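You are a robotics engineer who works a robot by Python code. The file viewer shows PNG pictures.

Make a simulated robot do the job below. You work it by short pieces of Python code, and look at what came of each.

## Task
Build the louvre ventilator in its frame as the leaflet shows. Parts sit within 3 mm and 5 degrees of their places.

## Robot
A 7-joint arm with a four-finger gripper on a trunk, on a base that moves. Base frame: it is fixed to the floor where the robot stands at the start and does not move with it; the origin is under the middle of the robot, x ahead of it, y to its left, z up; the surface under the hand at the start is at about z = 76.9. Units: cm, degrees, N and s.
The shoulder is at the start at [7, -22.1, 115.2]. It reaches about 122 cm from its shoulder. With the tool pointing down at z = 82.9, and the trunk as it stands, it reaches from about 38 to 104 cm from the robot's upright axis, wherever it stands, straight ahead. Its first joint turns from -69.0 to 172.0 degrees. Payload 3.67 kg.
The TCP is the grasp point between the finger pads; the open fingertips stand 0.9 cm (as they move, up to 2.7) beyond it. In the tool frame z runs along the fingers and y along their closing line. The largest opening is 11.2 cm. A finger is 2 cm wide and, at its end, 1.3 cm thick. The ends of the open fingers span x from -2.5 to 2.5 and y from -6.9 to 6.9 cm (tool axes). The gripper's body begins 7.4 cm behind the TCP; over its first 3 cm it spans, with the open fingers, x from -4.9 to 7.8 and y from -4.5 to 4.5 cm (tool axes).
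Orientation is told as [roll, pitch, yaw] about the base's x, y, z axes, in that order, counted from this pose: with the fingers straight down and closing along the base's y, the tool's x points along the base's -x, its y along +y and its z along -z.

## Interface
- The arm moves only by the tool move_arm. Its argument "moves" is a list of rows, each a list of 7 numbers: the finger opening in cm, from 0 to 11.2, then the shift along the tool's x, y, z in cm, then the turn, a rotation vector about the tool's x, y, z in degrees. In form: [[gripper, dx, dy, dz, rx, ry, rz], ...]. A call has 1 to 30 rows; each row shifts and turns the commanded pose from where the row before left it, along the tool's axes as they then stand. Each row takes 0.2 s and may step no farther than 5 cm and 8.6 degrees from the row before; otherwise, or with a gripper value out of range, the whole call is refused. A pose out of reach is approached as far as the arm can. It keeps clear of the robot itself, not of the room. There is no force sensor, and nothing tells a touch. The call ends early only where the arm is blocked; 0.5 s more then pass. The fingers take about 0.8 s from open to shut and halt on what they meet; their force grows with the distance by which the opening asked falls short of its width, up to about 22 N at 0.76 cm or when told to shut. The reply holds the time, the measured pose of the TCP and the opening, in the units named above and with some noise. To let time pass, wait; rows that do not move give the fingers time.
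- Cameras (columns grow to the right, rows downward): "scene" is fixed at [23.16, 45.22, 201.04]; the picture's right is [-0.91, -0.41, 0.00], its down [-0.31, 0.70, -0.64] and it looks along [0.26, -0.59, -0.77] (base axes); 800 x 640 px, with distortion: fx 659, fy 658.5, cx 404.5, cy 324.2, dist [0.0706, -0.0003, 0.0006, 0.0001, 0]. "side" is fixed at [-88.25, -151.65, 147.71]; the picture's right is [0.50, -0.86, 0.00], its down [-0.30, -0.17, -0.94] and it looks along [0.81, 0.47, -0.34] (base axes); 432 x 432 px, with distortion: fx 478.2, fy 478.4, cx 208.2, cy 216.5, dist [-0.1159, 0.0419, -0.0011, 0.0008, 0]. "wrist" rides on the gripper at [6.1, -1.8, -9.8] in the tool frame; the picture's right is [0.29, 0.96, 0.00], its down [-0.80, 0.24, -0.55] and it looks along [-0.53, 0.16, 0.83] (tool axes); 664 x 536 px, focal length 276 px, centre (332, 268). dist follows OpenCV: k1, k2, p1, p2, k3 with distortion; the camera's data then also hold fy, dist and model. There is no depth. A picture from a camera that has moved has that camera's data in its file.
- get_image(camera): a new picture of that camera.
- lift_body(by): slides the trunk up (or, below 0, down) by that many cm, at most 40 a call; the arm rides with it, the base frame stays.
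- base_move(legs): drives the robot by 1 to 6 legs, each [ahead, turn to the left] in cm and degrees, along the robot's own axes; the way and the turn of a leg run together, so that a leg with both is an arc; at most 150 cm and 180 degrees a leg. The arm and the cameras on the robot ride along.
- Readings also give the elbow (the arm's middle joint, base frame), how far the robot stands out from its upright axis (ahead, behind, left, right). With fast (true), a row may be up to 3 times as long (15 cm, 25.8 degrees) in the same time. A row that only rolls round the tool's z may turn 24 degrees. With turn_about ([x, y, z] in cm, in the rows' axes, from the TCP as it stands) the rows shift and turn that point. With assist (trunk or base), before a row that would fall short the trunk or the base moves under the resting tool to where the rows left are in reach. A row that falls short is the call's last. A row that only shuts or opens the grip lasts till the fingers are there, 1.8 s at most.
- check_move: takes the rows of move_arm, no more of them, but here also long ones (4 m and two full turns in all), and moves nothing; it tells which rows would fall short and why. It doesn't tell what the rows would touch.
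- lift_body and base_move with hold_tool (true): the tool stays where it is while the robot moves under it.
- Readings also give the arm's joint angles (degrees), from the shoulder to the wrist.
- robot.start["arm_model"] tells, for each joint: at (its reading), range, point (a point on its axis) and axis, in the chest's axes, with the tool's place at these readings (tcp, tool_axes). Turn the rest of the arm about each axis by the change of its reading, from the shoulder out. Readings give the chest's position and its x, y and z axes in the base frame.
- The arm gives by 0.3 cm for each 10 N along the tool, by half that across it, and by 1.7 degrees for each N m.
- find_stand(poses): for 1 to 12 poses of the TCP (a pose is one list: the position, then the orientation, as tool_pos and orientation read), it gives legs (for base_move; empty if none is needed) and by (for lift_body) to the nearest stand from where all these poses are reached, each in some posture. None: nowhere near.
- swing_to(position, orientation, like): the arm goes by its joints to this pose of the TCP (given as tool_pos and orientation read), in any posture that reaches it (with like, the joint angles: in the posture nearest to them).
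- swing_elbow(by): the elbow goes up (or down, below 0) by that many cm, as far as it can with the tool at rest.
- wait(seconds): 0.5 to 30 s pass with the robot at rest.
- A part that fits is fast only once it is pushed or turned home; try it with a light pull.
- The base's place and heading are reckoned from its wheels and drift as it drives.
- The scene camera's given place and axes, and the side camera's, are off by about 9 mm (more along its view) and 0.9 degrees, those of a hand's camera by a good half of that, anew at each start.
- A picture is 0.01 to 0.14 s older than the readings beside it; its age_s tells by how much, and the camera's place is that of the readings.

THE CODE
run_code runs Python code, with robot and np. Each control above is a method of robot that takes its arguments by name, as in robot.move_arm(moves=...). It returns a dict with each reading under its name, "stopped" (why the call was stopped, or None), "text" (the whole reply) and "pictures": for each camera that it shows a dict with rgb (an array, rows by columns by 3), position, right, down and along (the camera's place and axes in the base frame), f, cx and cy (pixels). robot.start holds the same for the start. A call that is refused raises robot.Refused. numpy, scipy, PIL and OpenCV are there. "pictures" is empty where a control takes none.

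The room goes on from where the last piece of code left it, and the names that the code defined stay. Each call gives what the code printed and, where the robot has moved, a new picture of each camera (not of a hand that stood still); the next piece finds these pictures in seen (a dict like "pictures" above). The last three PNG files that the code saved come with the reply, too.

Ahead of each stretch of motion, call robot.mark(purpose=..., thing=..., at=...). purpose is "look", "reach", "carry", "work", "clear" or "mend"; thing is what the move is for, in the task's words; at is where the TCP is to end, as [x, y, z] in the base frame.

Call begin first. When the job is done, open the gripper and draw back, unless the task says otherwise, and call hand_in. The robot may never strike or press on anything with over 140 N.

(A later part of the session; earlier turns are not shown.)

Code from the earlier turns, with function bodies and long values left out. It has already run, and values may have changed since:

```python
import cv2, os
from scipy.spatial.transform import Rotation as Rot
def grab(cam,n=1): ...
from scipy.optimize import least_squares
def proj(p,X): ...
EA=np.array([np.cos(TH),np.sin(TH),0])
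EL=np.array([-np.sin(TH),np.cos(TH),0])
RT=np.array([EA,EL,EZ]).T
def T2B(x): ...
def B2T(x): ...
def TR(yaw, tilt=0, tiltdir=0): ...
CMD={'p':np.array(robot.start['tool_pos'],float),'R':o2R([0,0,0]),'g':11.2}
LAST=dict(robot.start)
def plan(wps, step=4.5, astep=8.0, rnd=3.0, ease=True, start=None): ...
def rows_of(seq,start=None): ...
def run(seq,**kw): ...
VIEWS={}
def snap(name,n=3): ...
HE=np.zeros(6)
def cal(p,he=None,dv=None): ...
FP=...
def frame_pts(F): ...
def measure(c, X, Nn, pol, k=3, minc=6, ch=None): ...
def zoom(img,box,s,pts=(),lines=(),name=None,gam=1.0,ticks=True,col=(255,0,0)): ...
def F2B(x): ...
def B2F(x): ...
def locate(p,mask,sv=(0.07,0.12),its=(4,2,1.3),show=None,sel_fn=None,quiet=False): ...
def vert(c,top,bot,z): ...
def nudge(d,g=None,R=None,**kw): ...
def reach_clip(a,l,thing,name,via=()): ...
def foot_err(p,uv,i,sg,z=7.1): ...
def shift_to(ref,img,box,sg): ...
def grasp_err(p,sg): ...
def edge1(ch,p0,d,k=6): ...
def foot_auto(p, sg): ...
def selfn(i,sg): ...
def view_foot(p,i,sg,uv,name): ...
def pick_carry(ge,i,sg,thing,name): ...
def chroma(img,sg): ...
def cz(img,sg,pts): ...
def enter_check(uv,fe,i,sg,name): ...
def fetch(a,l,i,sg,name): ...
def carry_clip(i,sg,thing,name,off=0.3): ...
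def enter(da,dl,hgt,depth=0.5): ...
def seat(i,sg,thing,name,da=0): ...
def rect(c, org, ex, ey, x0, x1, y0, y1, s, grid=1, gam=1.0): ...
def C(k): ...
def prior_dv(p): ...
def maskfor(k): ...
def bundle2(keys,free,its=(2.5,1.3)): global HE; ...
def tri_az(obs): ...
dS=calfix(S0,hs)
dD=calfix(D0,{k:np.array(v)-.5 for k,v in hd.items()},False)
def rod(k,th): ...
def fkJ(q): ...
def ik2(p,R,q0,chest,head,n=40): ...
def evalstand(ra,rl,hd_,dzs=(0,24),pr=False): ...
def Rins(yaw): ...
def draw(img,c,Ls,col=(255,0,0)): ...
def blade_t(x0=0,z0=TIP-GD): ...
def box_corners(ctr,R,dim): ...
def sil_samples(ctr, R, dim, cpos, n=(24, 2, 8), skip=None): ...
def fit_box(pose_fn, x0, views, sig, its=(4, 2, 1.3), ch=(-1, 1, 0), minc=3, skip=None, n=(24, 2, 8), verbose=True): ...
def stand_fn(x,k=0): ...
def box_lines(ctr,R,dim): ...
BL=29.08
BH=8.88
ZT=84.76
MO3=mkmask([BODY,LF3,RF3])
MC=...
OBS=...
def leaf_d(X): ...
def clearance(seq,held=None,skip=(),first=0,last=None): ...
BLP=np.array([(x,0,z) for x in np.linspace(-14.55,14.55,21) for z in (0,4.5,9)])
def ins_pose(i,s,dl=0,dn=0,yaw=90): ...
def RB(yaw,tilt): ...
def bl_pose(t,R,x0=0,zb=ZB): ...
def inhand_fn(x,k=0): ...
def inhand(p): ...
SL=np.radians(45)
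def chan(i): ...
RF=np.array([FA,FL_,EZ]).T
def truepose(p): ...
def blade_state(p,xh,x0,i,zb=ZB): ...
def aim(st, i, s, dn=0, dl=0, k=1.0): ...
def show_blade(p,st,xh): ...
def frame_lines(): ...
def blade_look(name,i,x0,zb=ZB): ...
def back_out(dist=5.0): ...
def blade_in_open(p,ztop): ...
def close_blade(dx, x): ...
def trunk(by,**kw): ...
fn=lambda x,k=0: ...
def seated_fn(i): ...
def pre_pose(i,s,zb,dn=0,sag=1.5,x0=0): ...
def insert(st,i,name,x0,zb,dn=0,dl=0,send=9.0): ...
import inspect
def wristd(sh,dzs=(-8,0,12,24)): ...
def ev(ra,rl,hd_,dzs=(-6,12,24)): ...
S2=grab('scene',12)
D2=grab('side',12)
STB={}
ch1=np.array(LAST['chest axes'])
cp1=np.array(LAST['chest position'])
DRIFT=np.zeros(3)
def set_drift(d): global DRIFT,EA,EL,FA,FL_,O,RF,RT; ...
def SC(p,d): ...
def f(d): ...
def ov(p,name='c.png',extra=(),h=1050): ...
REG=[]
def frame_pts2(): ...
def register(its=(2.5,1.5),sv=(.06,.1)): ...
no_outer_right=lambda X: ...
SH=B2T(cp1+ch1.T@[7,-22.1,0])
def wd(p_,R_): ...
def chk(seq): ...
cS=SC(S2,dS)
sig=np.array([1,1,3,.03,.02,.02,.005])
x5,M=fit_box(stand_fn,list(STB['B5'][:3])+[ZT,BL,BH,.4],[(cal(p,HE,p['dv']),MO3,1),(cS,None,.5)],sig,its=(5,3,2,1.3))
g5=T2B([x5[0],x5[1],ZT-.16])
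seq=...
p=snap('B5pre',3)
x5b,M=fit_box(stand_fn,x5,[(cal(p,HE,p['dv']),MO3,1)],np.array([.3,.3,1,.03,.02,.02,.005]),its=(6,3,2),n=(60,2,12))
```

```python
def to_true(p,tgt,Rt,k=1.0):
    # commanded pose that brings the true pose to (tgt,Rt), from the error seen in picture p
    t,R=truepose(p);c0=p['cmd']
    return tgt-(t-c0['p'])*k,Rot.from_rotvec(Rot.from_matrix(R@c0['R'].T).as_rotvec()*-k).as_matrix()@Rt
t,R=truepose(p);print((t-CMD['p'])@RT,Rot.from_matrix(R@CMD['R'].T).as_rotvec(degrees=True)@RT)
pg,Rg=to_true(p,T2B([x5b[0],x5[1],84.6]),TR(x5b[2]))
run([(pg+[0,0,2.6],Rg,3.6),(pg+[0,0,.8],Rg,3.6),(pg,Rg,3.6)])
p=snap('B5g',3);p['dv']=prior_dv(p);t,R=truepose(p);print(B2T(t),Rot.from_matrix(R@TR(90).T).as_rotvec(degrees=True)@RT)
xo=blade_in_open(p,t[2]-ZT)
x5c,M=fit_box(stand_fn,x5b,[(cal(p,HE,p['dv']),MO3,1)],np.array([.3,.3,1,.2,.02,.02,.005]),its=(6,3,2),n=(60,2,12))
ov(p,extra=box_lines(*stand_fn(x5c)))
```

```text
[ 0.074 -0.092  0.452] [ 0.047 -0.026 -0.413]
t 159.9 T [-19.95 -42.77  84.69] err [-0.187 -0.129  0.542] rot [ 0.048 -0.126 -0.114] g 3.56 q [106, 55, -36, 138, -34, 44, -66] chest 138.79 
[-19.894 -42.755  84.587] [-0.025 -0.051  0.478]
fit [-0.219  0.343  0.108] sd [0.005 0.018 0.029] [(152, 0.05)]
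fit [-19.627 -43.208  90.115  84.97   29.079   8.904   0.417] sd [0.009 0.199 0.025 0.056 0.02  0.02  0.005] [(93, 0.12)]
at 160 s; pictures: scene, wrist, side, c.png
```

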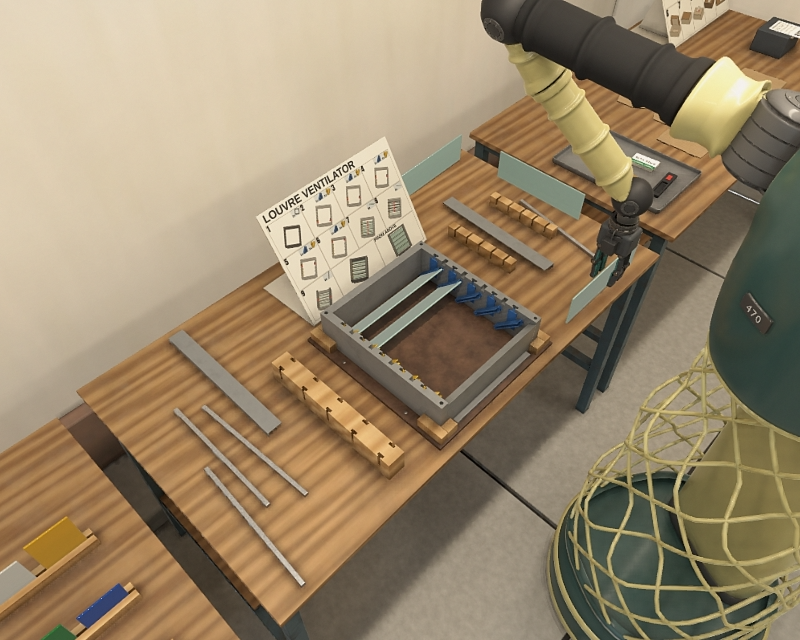

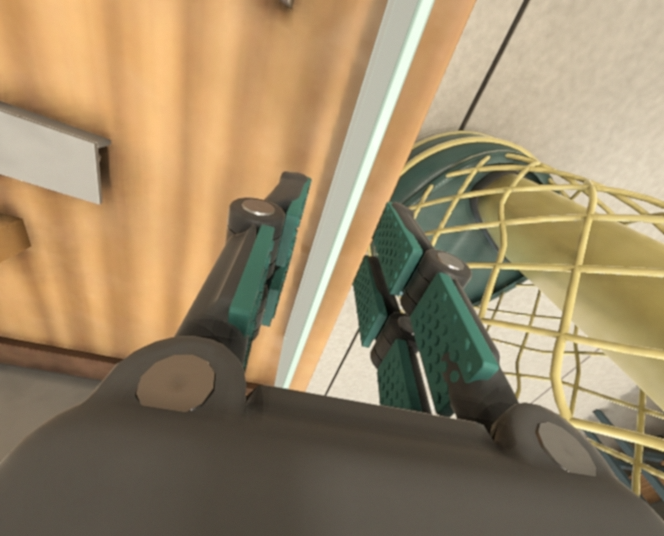

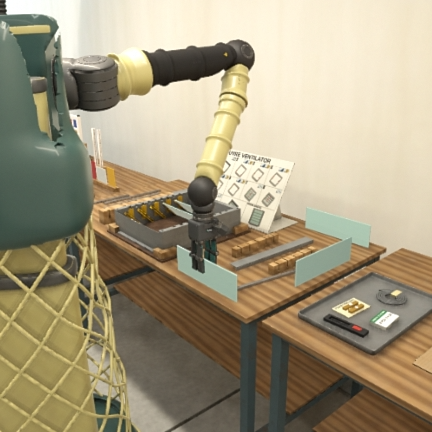

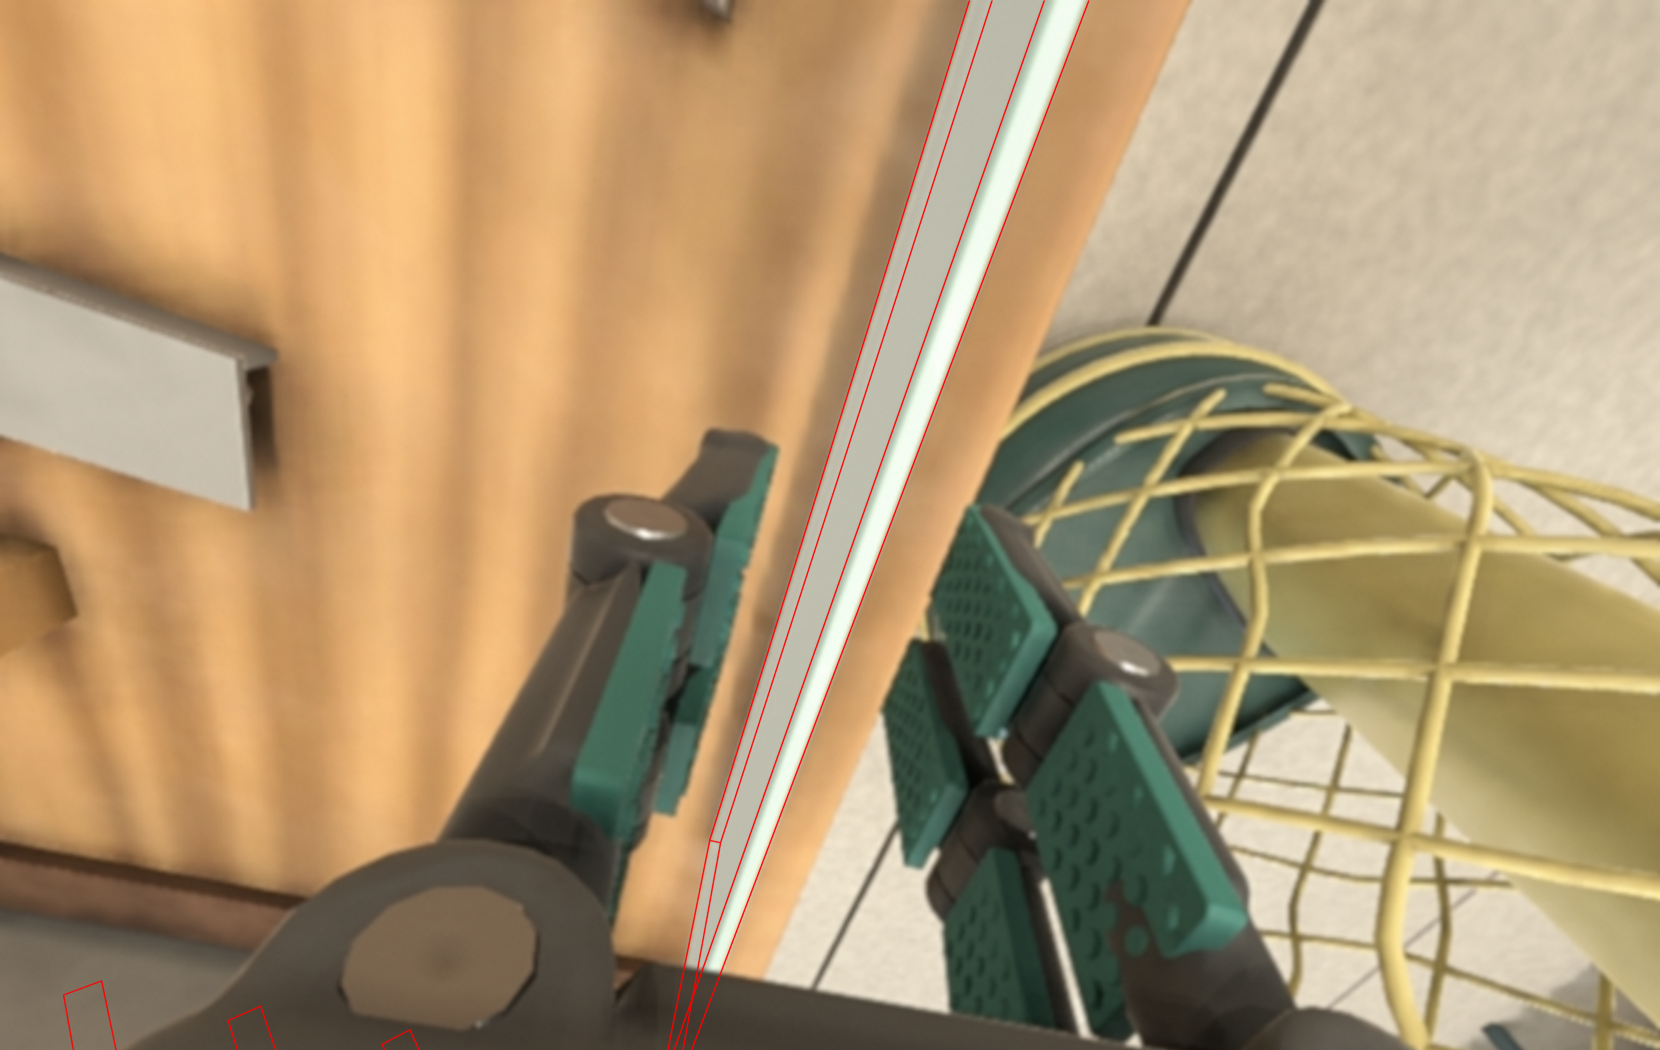

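```python
close_blade(0,xo)
p=snap('B5c',3);p['dv']=prior_dv(p);t,R=truepose(p);xh=inhand(p)
x0=float((T2B([x5b[0],x5[1],t[2]])-t)@R[:,0]);zb=float(t[2]-(ZT-BH));print(B2T(t),x0,zb)
# carry plan
i=0
pp,RR=pre_pose(i,-6.2,zb,.7,x0=x0);pq,RQ=pre_pose(i,-3.7,zb,x0=x0)
look=T2B([-9.5,-15,98.2])
seqA=plan([(CMD['p']+[0,0,3.0],CMD['R'],0,2),(T2B([-11,-42,97.5]),TR(90),0,5),(look,RB(90,8),0)])
seqB=plan([(T2B([-11.5,-2,97]),RB(90,36),0,3),(pp,RR,0,1.5),(pq,RQ,0)],start=dict(p=look,R=RB(90,8),g=0))
seq=seqA+seqB
OBS.pop('B5',None)
print([round(float(wd(*s_[:2])),1) for s_ in seq],len(seqA),chk(seq));print(clearance(seq,BLP,first=2,last=-3))
print([np.round(B2T(s_[0]+s_[1]@[0,0,zb]),1).tolist() for s_ in seq])
```

```text
t 160.9 T [-19.78  -42.856  84.44 ] err [-0.235 -0.217  0.292] rot [ 0.047  0.174 -0.171] g 0.42 q [106, 55, -36, 138, -34, 43, -65] chest 138.78 
fit [0.074 0.662 0.01  0.4  ] sd [0.01  0.072 0.07  0.01 ] [(59, 0.06)]
[-19.652 -42.782  84.445] -0.04889159712850901 8.564692435395386
[42.0, 40.9, 40.6, 40.5, 39.6, 38.6, 38.0, 37.9, 38.3, 39.1, 39.6, 39.1, 38.8, 39.2, 40.4, 41.9, 44.2, 45.6] 11 would fall short: row 7, 13, 14 (row 7: joint 4 at its end (1 is at the shoulder); short by 2.2 cm and 1.0 degrees; another posture of the arm reaches the last pose; with assist the robot looks for a place from which the rows are in reach)
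{'frame': (2.8, 6)}
[[-19.5, -42.6, 77.9], [-17.3, -42.5, 81.4], [-14.6, -42.3, 84.6], [-12.0, -41.2, 87.6], [-10.6, -37.7, 89.0], [-10.2, -33.5, 89.2], [-9.7, -29.4, 89.3], [-9.3, -25.2, 89.4], [-8.9, -21.0, 89.5], [-8.5, -16.9, 89.7], [-8.3, -15.0, 89.7], [-8.0, -13.2, 89.7], [-7.5, -10.0, 89.6], [-7.0, -6.8, 89.7], [-6.6, -3.6, 89.9], [-6.4, -1.5, 89.6], [-5.9, -0.4, 88.1], [-5.1, -0.4, 86.6]]
at 161 s; pictures: scene, wrist, side
```

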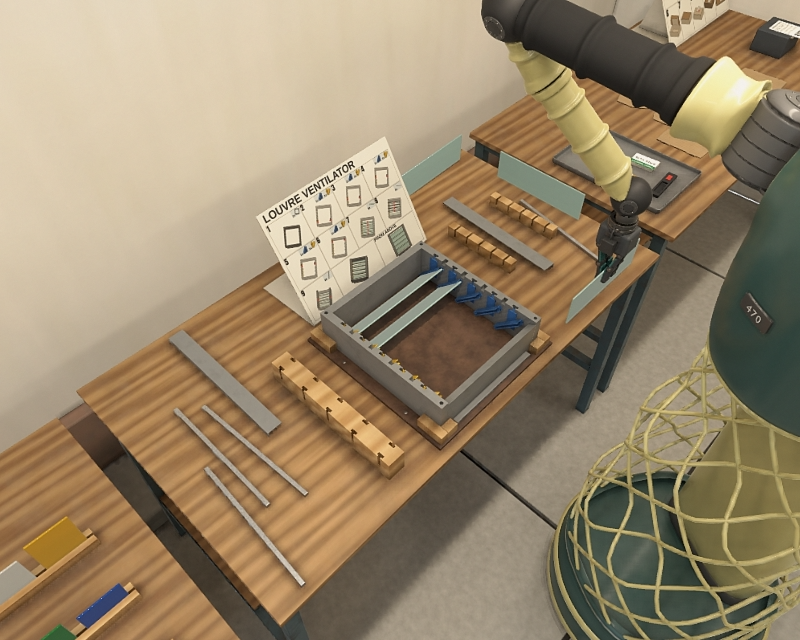

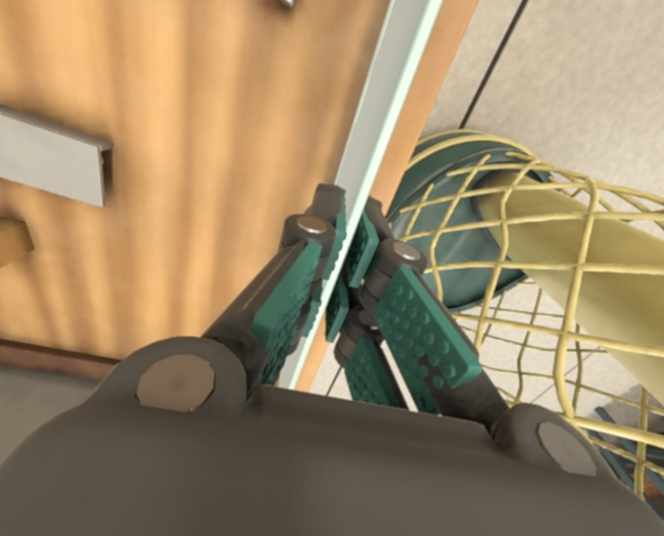

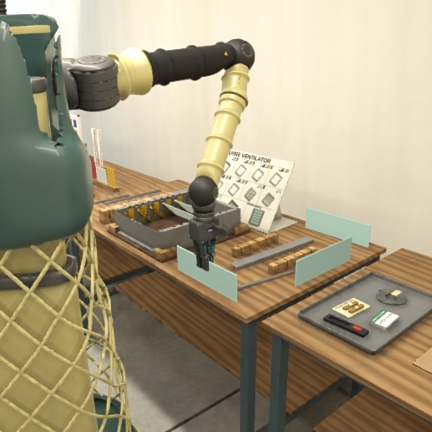

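```python
def upd_sh():
    global SH
    SH=B2T(np.array(LAST['chest position'])+np.array(LAST['chest axes']).T@[7,-22.1,0])
upd_sh()
look=T2B([-5.8,-12,97.6])
seqA=plan([(CMD['p']+[0,0,3.0],CMD['R'],0,2),(T2B([-7,-42,97.3]),TR(90),0,5),(look,RB(90,8),0)])
seqB=plan([(T2B([-10.5,-2,96.5]),RB(90,38),0,3),(pp,RR,0,1.5),(pq,RQ,0)],start=dict(p=look,R=RB(90,8),g=0))
seq=seqA+seqB
w_=[round(float(wd(*s_[:2])),1) for s_ in seq];txt=chk(seq);cl=clearance(seq,BLP,first=2,last=-3)
print(w_,len(seqA),txt,cl)
assert min(w_)>39.5 and txt.startswith('every')
robot.mark(purpose='carry',thing='third glass blade',at=list(pq))
run(seqA)
p=snap('B5look',4);p['dv']=prior_dv(p);ov(p)
```

```text
[41.7, 41.3, 42.0, 43.0, 43.3, 42.4, 41.7, 41.5, 41.6, 42.3, 43.3, 43.9, 43.0, 41.7, 41.1, 41.3, 42.1, 44.0, 45.4] 12 every row is in reach {'frame': (2.4, 6)}
t 163.8 T [ -5.772 -12.088  97.88 ] err [ 0.028 -0.088  0.28 ] rot [ 0.001  0.4   -0.238] g 0.42 q [127, 14, -26, 136, -28, 19, -30] chest 139.33
at 164 s; pictures: scene, wrist, side, c.png
```

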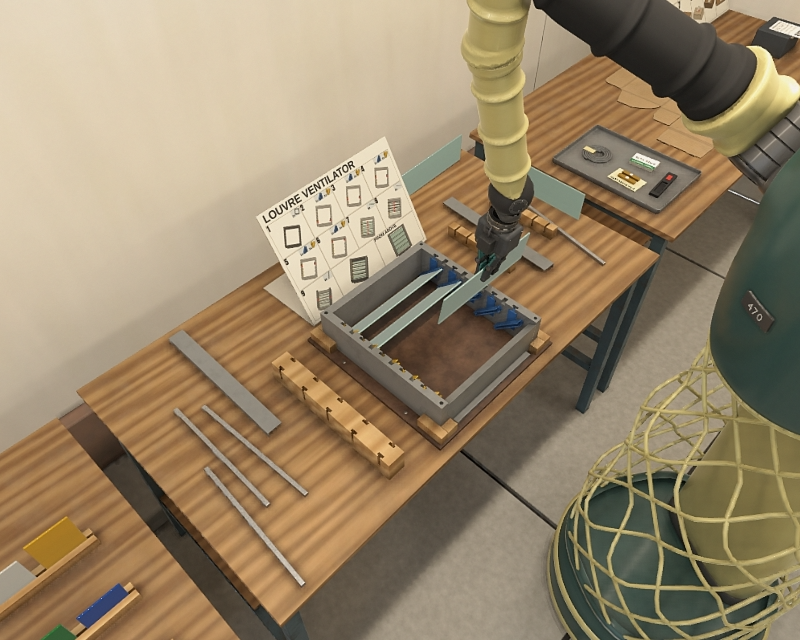

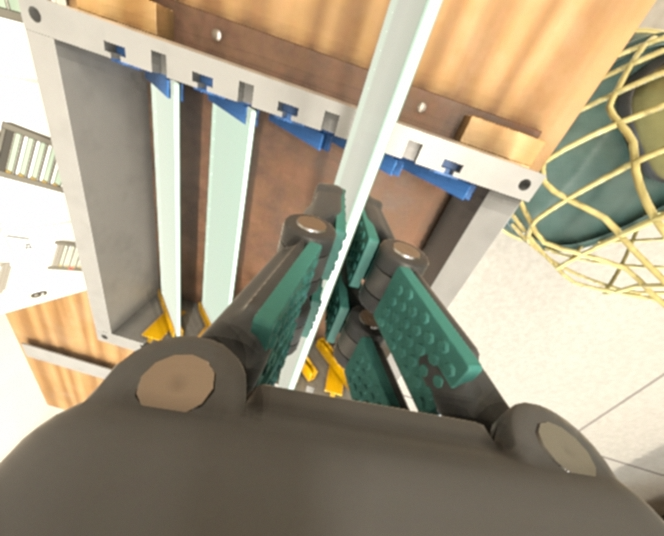

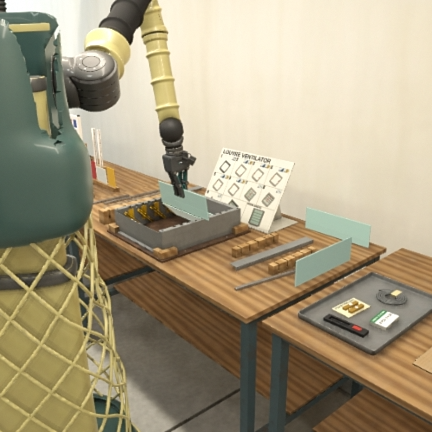

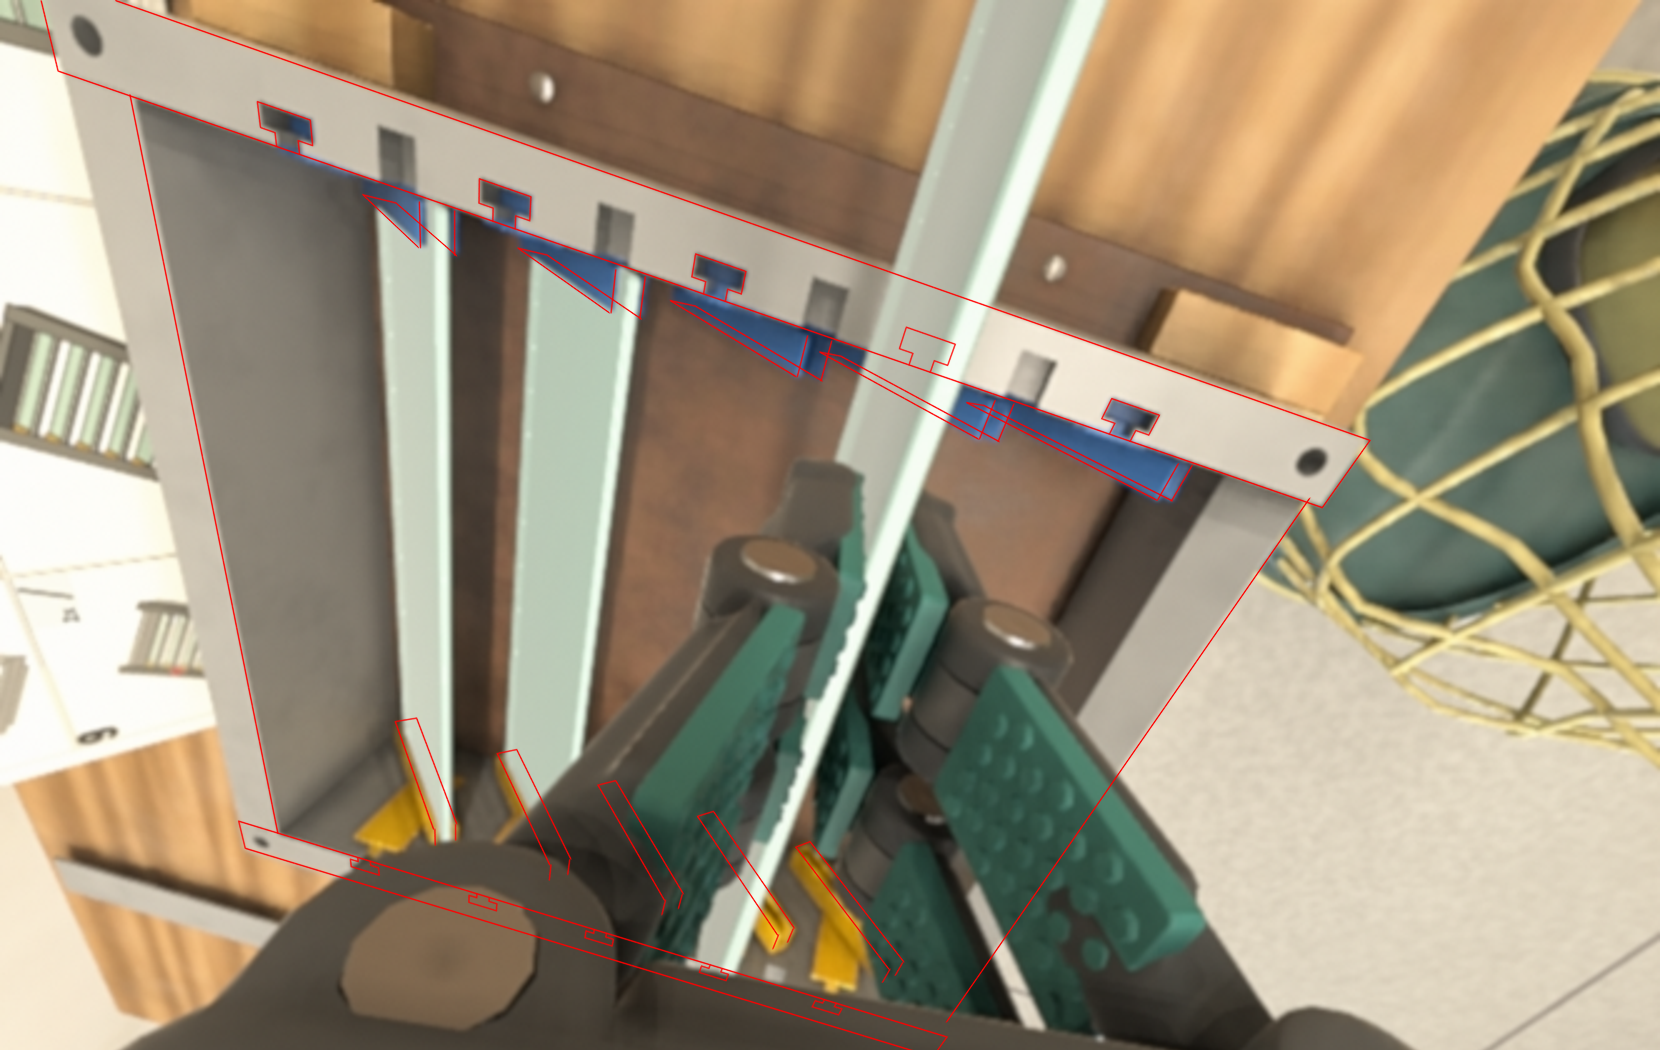

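```python
MCB=MC.copy().astype(np.uint8);cv2.fillPoly(MCB,[np.array([[384,0],[448,0],[375,200],[300,395],[268,395],[328,185]])],1);MCB=MCB>0
REG.append((p,MCB,None));register()
x5,M=fit_box(stand_fn,x5,[(cal(VIEWS['post_drive'],HE,VIEWS['post_drive']['dv']),MO3,1),(SC(S2,dS),None,.5)],sig,its=(3,2,1.3))
t,R=truepose(VIEWS['B5c']);tg,_=truepose(VIEWS['B5g']);x0=float((T2B([x5b[0],x5[1],t[2]])-(t+tg)/2)@R[:,0]);print('x0',x0)
cS=SC(grab('scene',6),dS);t,R=truepose(p);xh=inhand(p)
fn=lambda x,k=0:(t+R@[x[0],xh[0]+x[2],x[1]-BH/2],R@Rot.from_euler('xz',[xh[1]-.3,xh[2]],degrees=True).as_matrix(),np.array([BL,.4,BH]))
xx,M=fit_box(fn,[x0,zb,0],[(cS,None,1),(SC(grab('side',6),dD),None,.5)],np.array([.3,.3,.05]),its=(3,2,1.3))
pp,RR=pre_pose(i,-6.2,zb,.7,x0=x0);pq,RQ=pre_pose(i,-3.7,zb,x0=x0)
seqB=plan([(T2B([-10.5,-2,96.5]),RB(90,38),0,3),(pp,RR,0,1.5),(pq,RQ,0)])
run(seqB)
p,xh,st=blade_look('B5p',i,x0,zb)
def show_blade(p,st,xh):
    t,R,b=st[:3];Rh=Rot.from_euler('xz',[xh[1]-0.3,xh[2]],degrees=True).as_matrix()
    Ls=box_lines(t+R@(b-Rh@[0,0,BH/2]),R@Rh,np.array([BL,.4,BH]))
    S=grab('scene',6);cS=SC(S,dS);u=proj(cS,np.vstack(Ls));lo=u.min(0)-22;hi=u.max(0)+15
    zoom(S['rgb'],(*lo,*hi),10,(),[proj(cS,l) for l in Ls],name='a.png');ov(p);return S
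S=show_blade(p,st,xh)
```

```text
view 0 273 0.2 [-0.001 -0.013  0.115  0.02  -0.143  0.017]
 view 1 222 0.15 [ 0.001  0.013  0.062 -0.058 -0.02  -0.014]
drift [-0.368 -0.968 -0.343] sd [0.048 0.043 0.072]
fit [-19.422 -42.733  90.427  84.755  29.079   8.874   0.399] sd [0.02  0.018 0.125 0.024 0.02  0.018 0.005] [(20, 0.13), (64, 0.07)]
x0 -0.01612175618856114
fit [0.071 0.724 0.038 0.4  ] sd [0.011 0.074 0.078 0.01 ] [(59, 0.11)]
fit [-0.063  8.635 -0.081] sd [0.075 0.085 0.034] [(48, 0.22), (52, 0.55)]
t 166.3 T [-11.097  -0.612  92.88 ] err [ 0.21  -0.238  0.41 ] rot [-0.001  0.3   -0.041] g 0.42 q [108, -12, -7, 135, 42, 53, -54] chest 139.52 
fit [-0.024 -1.22  -0.04   0.4  ] sd [0.01  0.072 0.071 0.01 ] [(59, 0.05)]
  corner s -3.78 n 0.29 l 14.22  corner s -3.80 n 0.28 l -14.86  rot needed [ 0.021 -0.333  0.028]
at 166 s; pictures: scene, wrist, side, a.png, c.png
```

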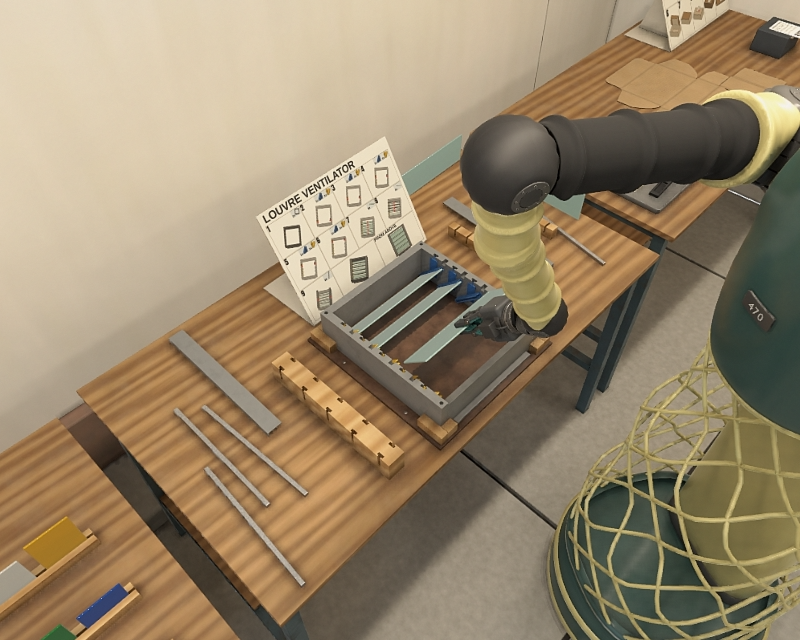

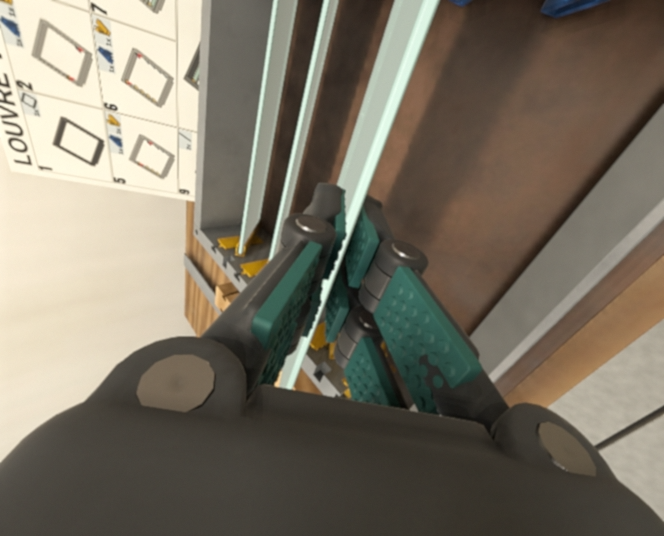

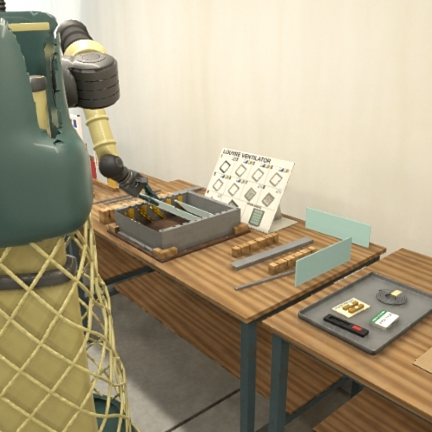

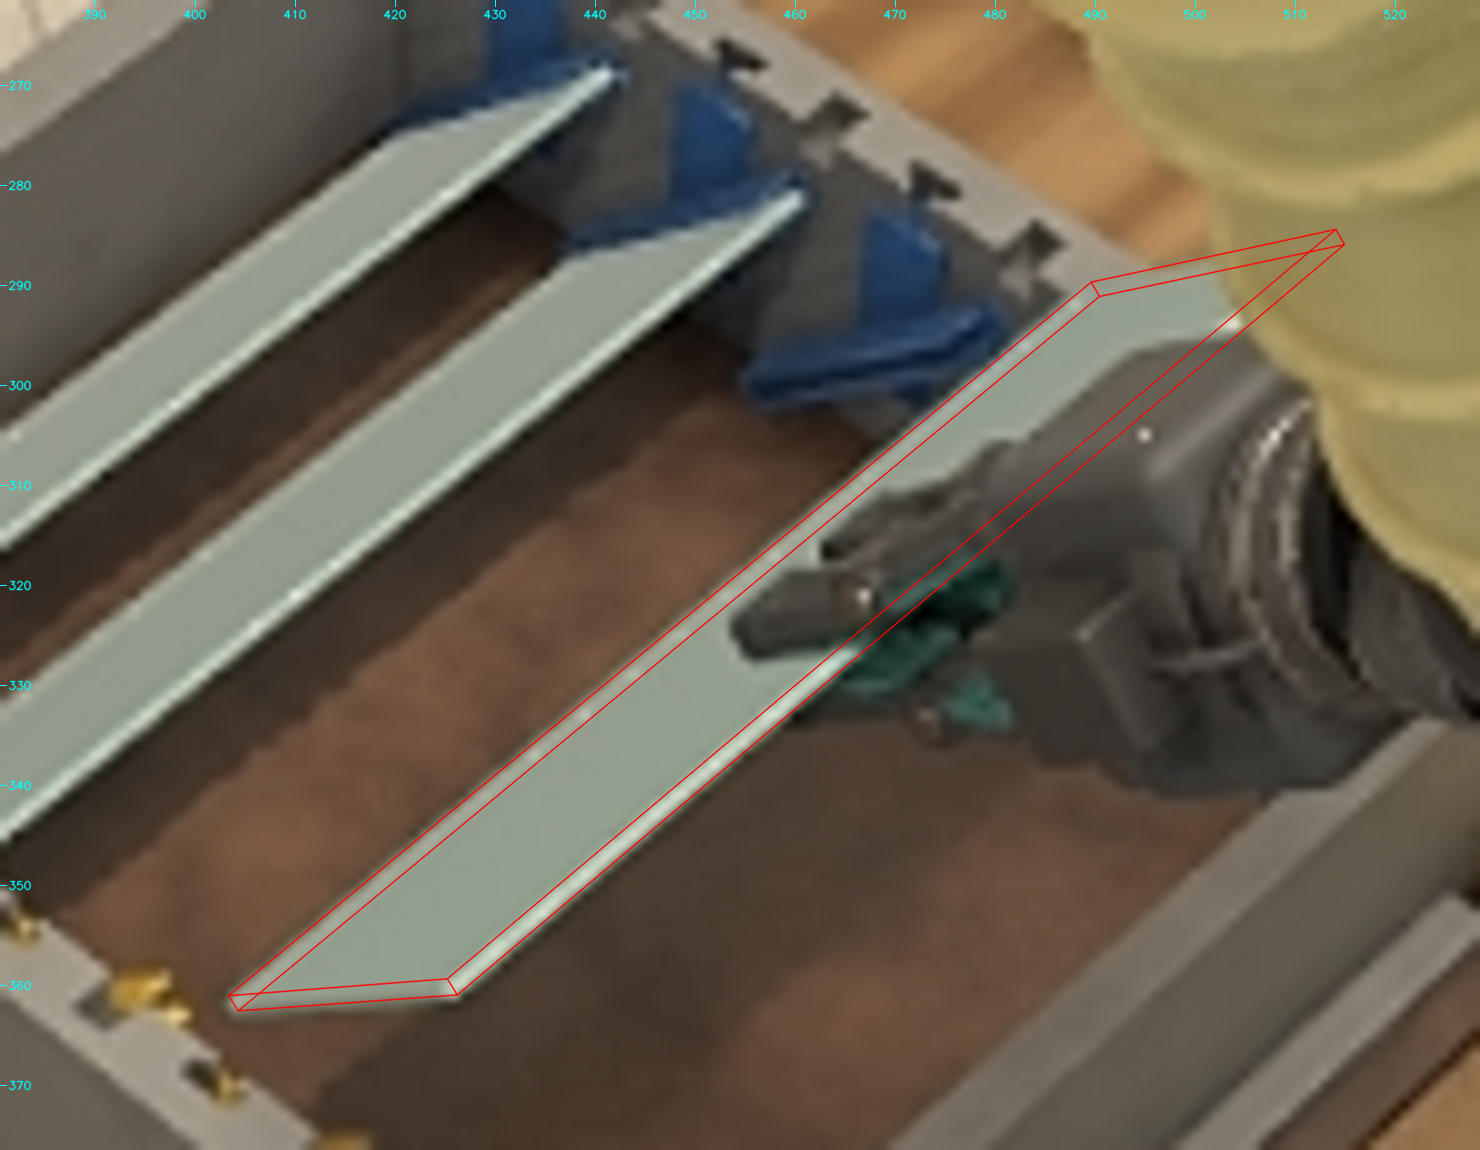

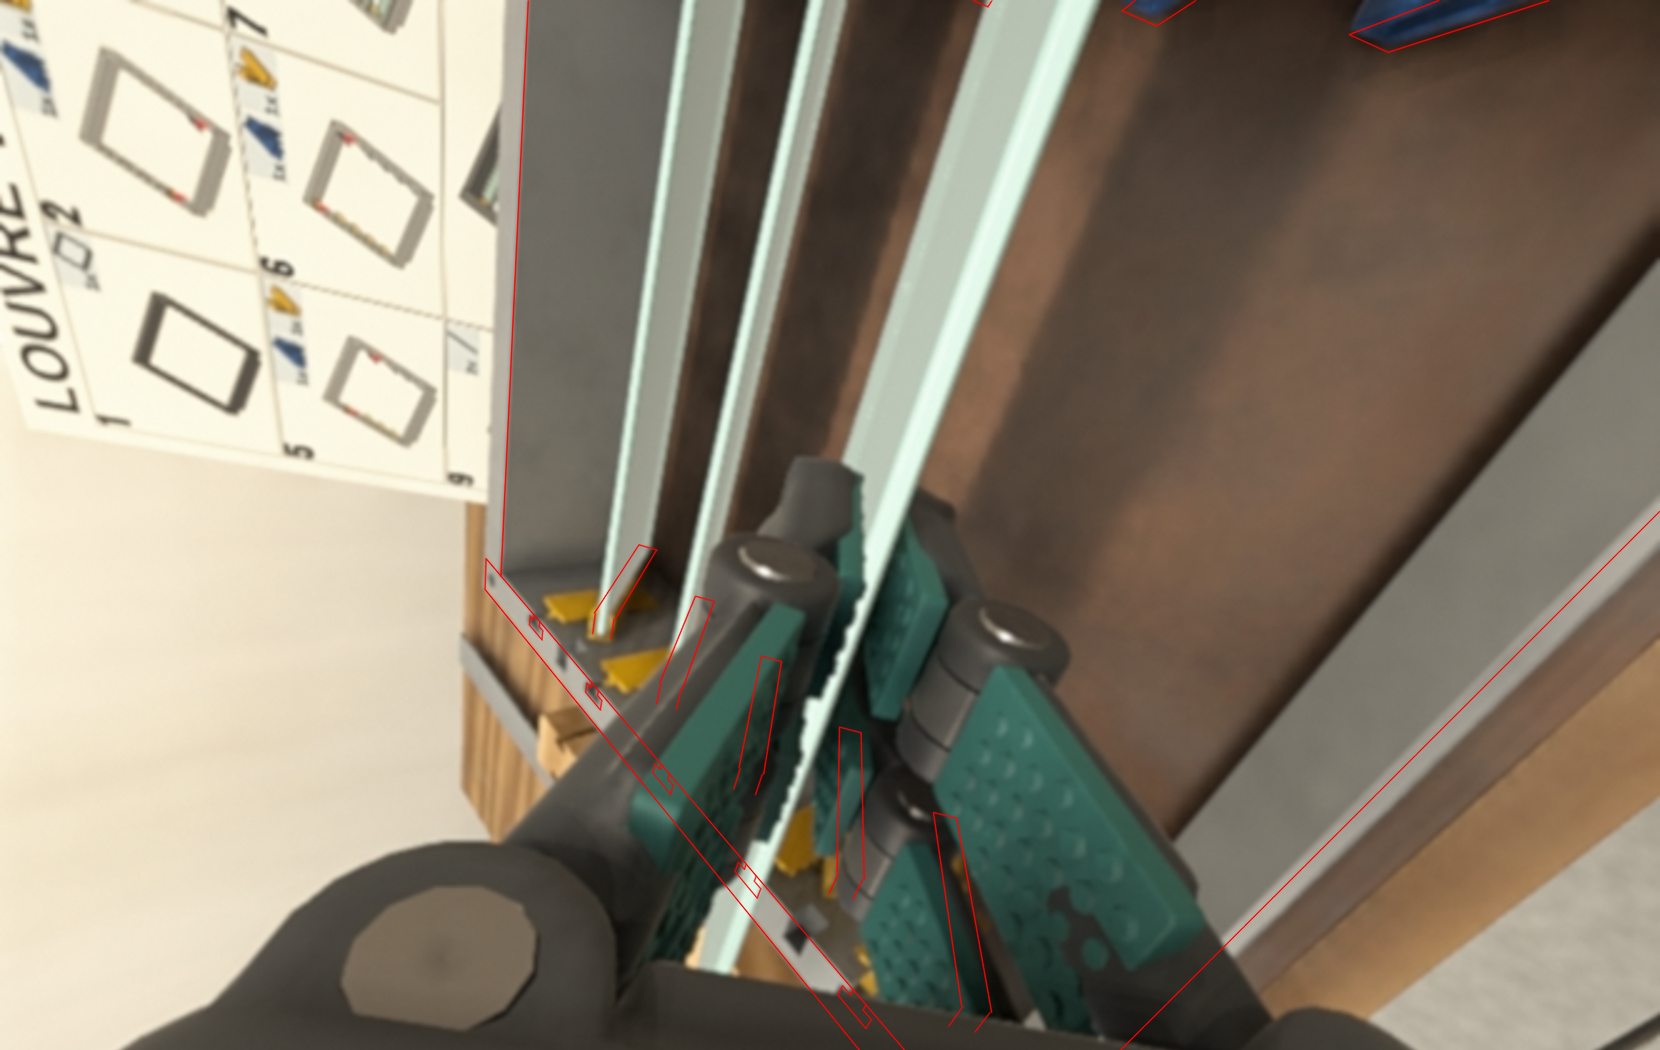

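```python
def cross(p,st,xh,S=None,lim=None):
    t,R,b=st[:3];Rh=Rot.from_euler('xz',[xh[1]-0.3,xh[2]],degrees=True).as_matrix();m,d=chan(0);n=np.array([np.sin(SL),0,np.cos(SL)])
    c0=t+R@(b-Rh@[0,0,BH/2])
    fn=lambda x,k=0:(c0+RF@(d*x[0]+n*x[1]+np.array([0,x[2],0])),R@Rh,np.array([BL,.4,BH]))
    S=S or grab('scene',8);print('scene says ds dn dl:',end=' ')
    return fit_box(fn,[0,0,0],[(SC(S,dS),None,1)],np.array([.1,.2,.2]),its=(2.5,1.5),n=(40,2,12))[0]
cross(p,st,xh)
# the two seated blades as marks for the wrist camera's place
for j in (2,1):
    print(j,'scene',end=' ');fit_box(seated_fn(j),[8.7,0,0],[(SC(S2,dS),None,1)],np.array([.2,.1,.1]),its=(2.5,1.5),n=(40,2,2))
    for nm in ('B5look','B5p'):
        q_=VIEWS[nm];print(j,nm,end=' ');fit_box(seated_fn(j),[8.7,0,0],[(cal(q_,HE,q_['dv']),MCB,1)],np.array([.1,.01,.2]),its=(3,1.5),n=(40,2,2))
t_,R_=locate(dict(p),MCB)
```

```text
scene says ds dn dl: fit [-0.011  0.007  0.167] sd [0.094 0.032 0.068] [(71, 0.17)]
2 scene fit [ 8.627 -0.    -0.059] sd [0.183 0.1   0.04 ] [(73, 0.06)]
2 B5look fit [ 8.435 -0.001  0.006] sd [0.089 0.01  0.021] [(79, 0.49)]
2 B5p fit [ 8.519 -0.     0.038] sd [0.096 0.01  0.023] [(73, 0.58)]
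1 scene fit [ 8.58  -0.    -0.017] sd [0.177 0.1   0.046] [(75, 0.18)]
1 B5look fit [ 8.335 -0.001  0.114] sd [0.078 0.01  0.029] [(62, 0.46)]
1 B5p fit [ 8.611 -0.     0.013] sd [0.099 0.01  0.011] [(53, 0.36)]
locate n 85 med 0.19 dv [-0.104  0.245 -0.008 -0.014 -0.045  0.097] true-cmd [ 0.137 -0.232  0.315] [0.    0.344 0.016]
at 166 s; pictures: none, as the robot has not moved
```

```python
robot.mark(purpose='carry',thing='third glass blade',at=list(aim(st,i,8.7)[0]))
p,xh,st3=insert(st,i,'B5',x0,zb,0,-.08,send=8.9)
S=show_blade(p,st3,xh)
fit_box(seated_fn(0),[8.7,0,0],[(SC(S,dS),None,1)],np.array([.4,.1,.03]),its=(2.5,1.5),n=(40,2,2));
```

```text
t 168.7 T [-7.46  -0.291 88.57 ] err [ 0.061 -0.167  0.36 ] rot [-0.021 -0.067 -0.169] g 0.42 q [104, -7, -8, 129, 40, 55, -58] chest 139.14 
fit [ 0.011 -0.55  -0.048  0.4  ] sd [0.01  0.072 0.069 0.01 ] [(59, 0.05)]
  corner s 1.80 n -0.01 l 14.54  corner s 1.75 n -0.04 l -14.54  rot needed [0.024 0.991 0.104]
t 170.3 T [-2.618 -0.226 83.88 ] err [-0.047 -0.126  0.62 ] rot [ 0.079 -0.067 -0.169] g 0.42 q [99, -3, -11, 121, 37, 53, -59] chest 139.4 
fit [-0.009 -1.142 -0.022  0.4  ] sd [0.01  0.072 0.069 0.01 ] [(59, 0.04)]
  corner s 8.59 n 0.08 l 14.59  corner s 8.56 n 0.02 l -14.49  rot needed [-0.035  0.422  0.127]
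fit [ 8.682 -0.011  0.008] sd [0.114 0.1   0.029] [(54, 0.19)]
at 170 s; pictures: scene, wrist, side, a.png, c.png
```

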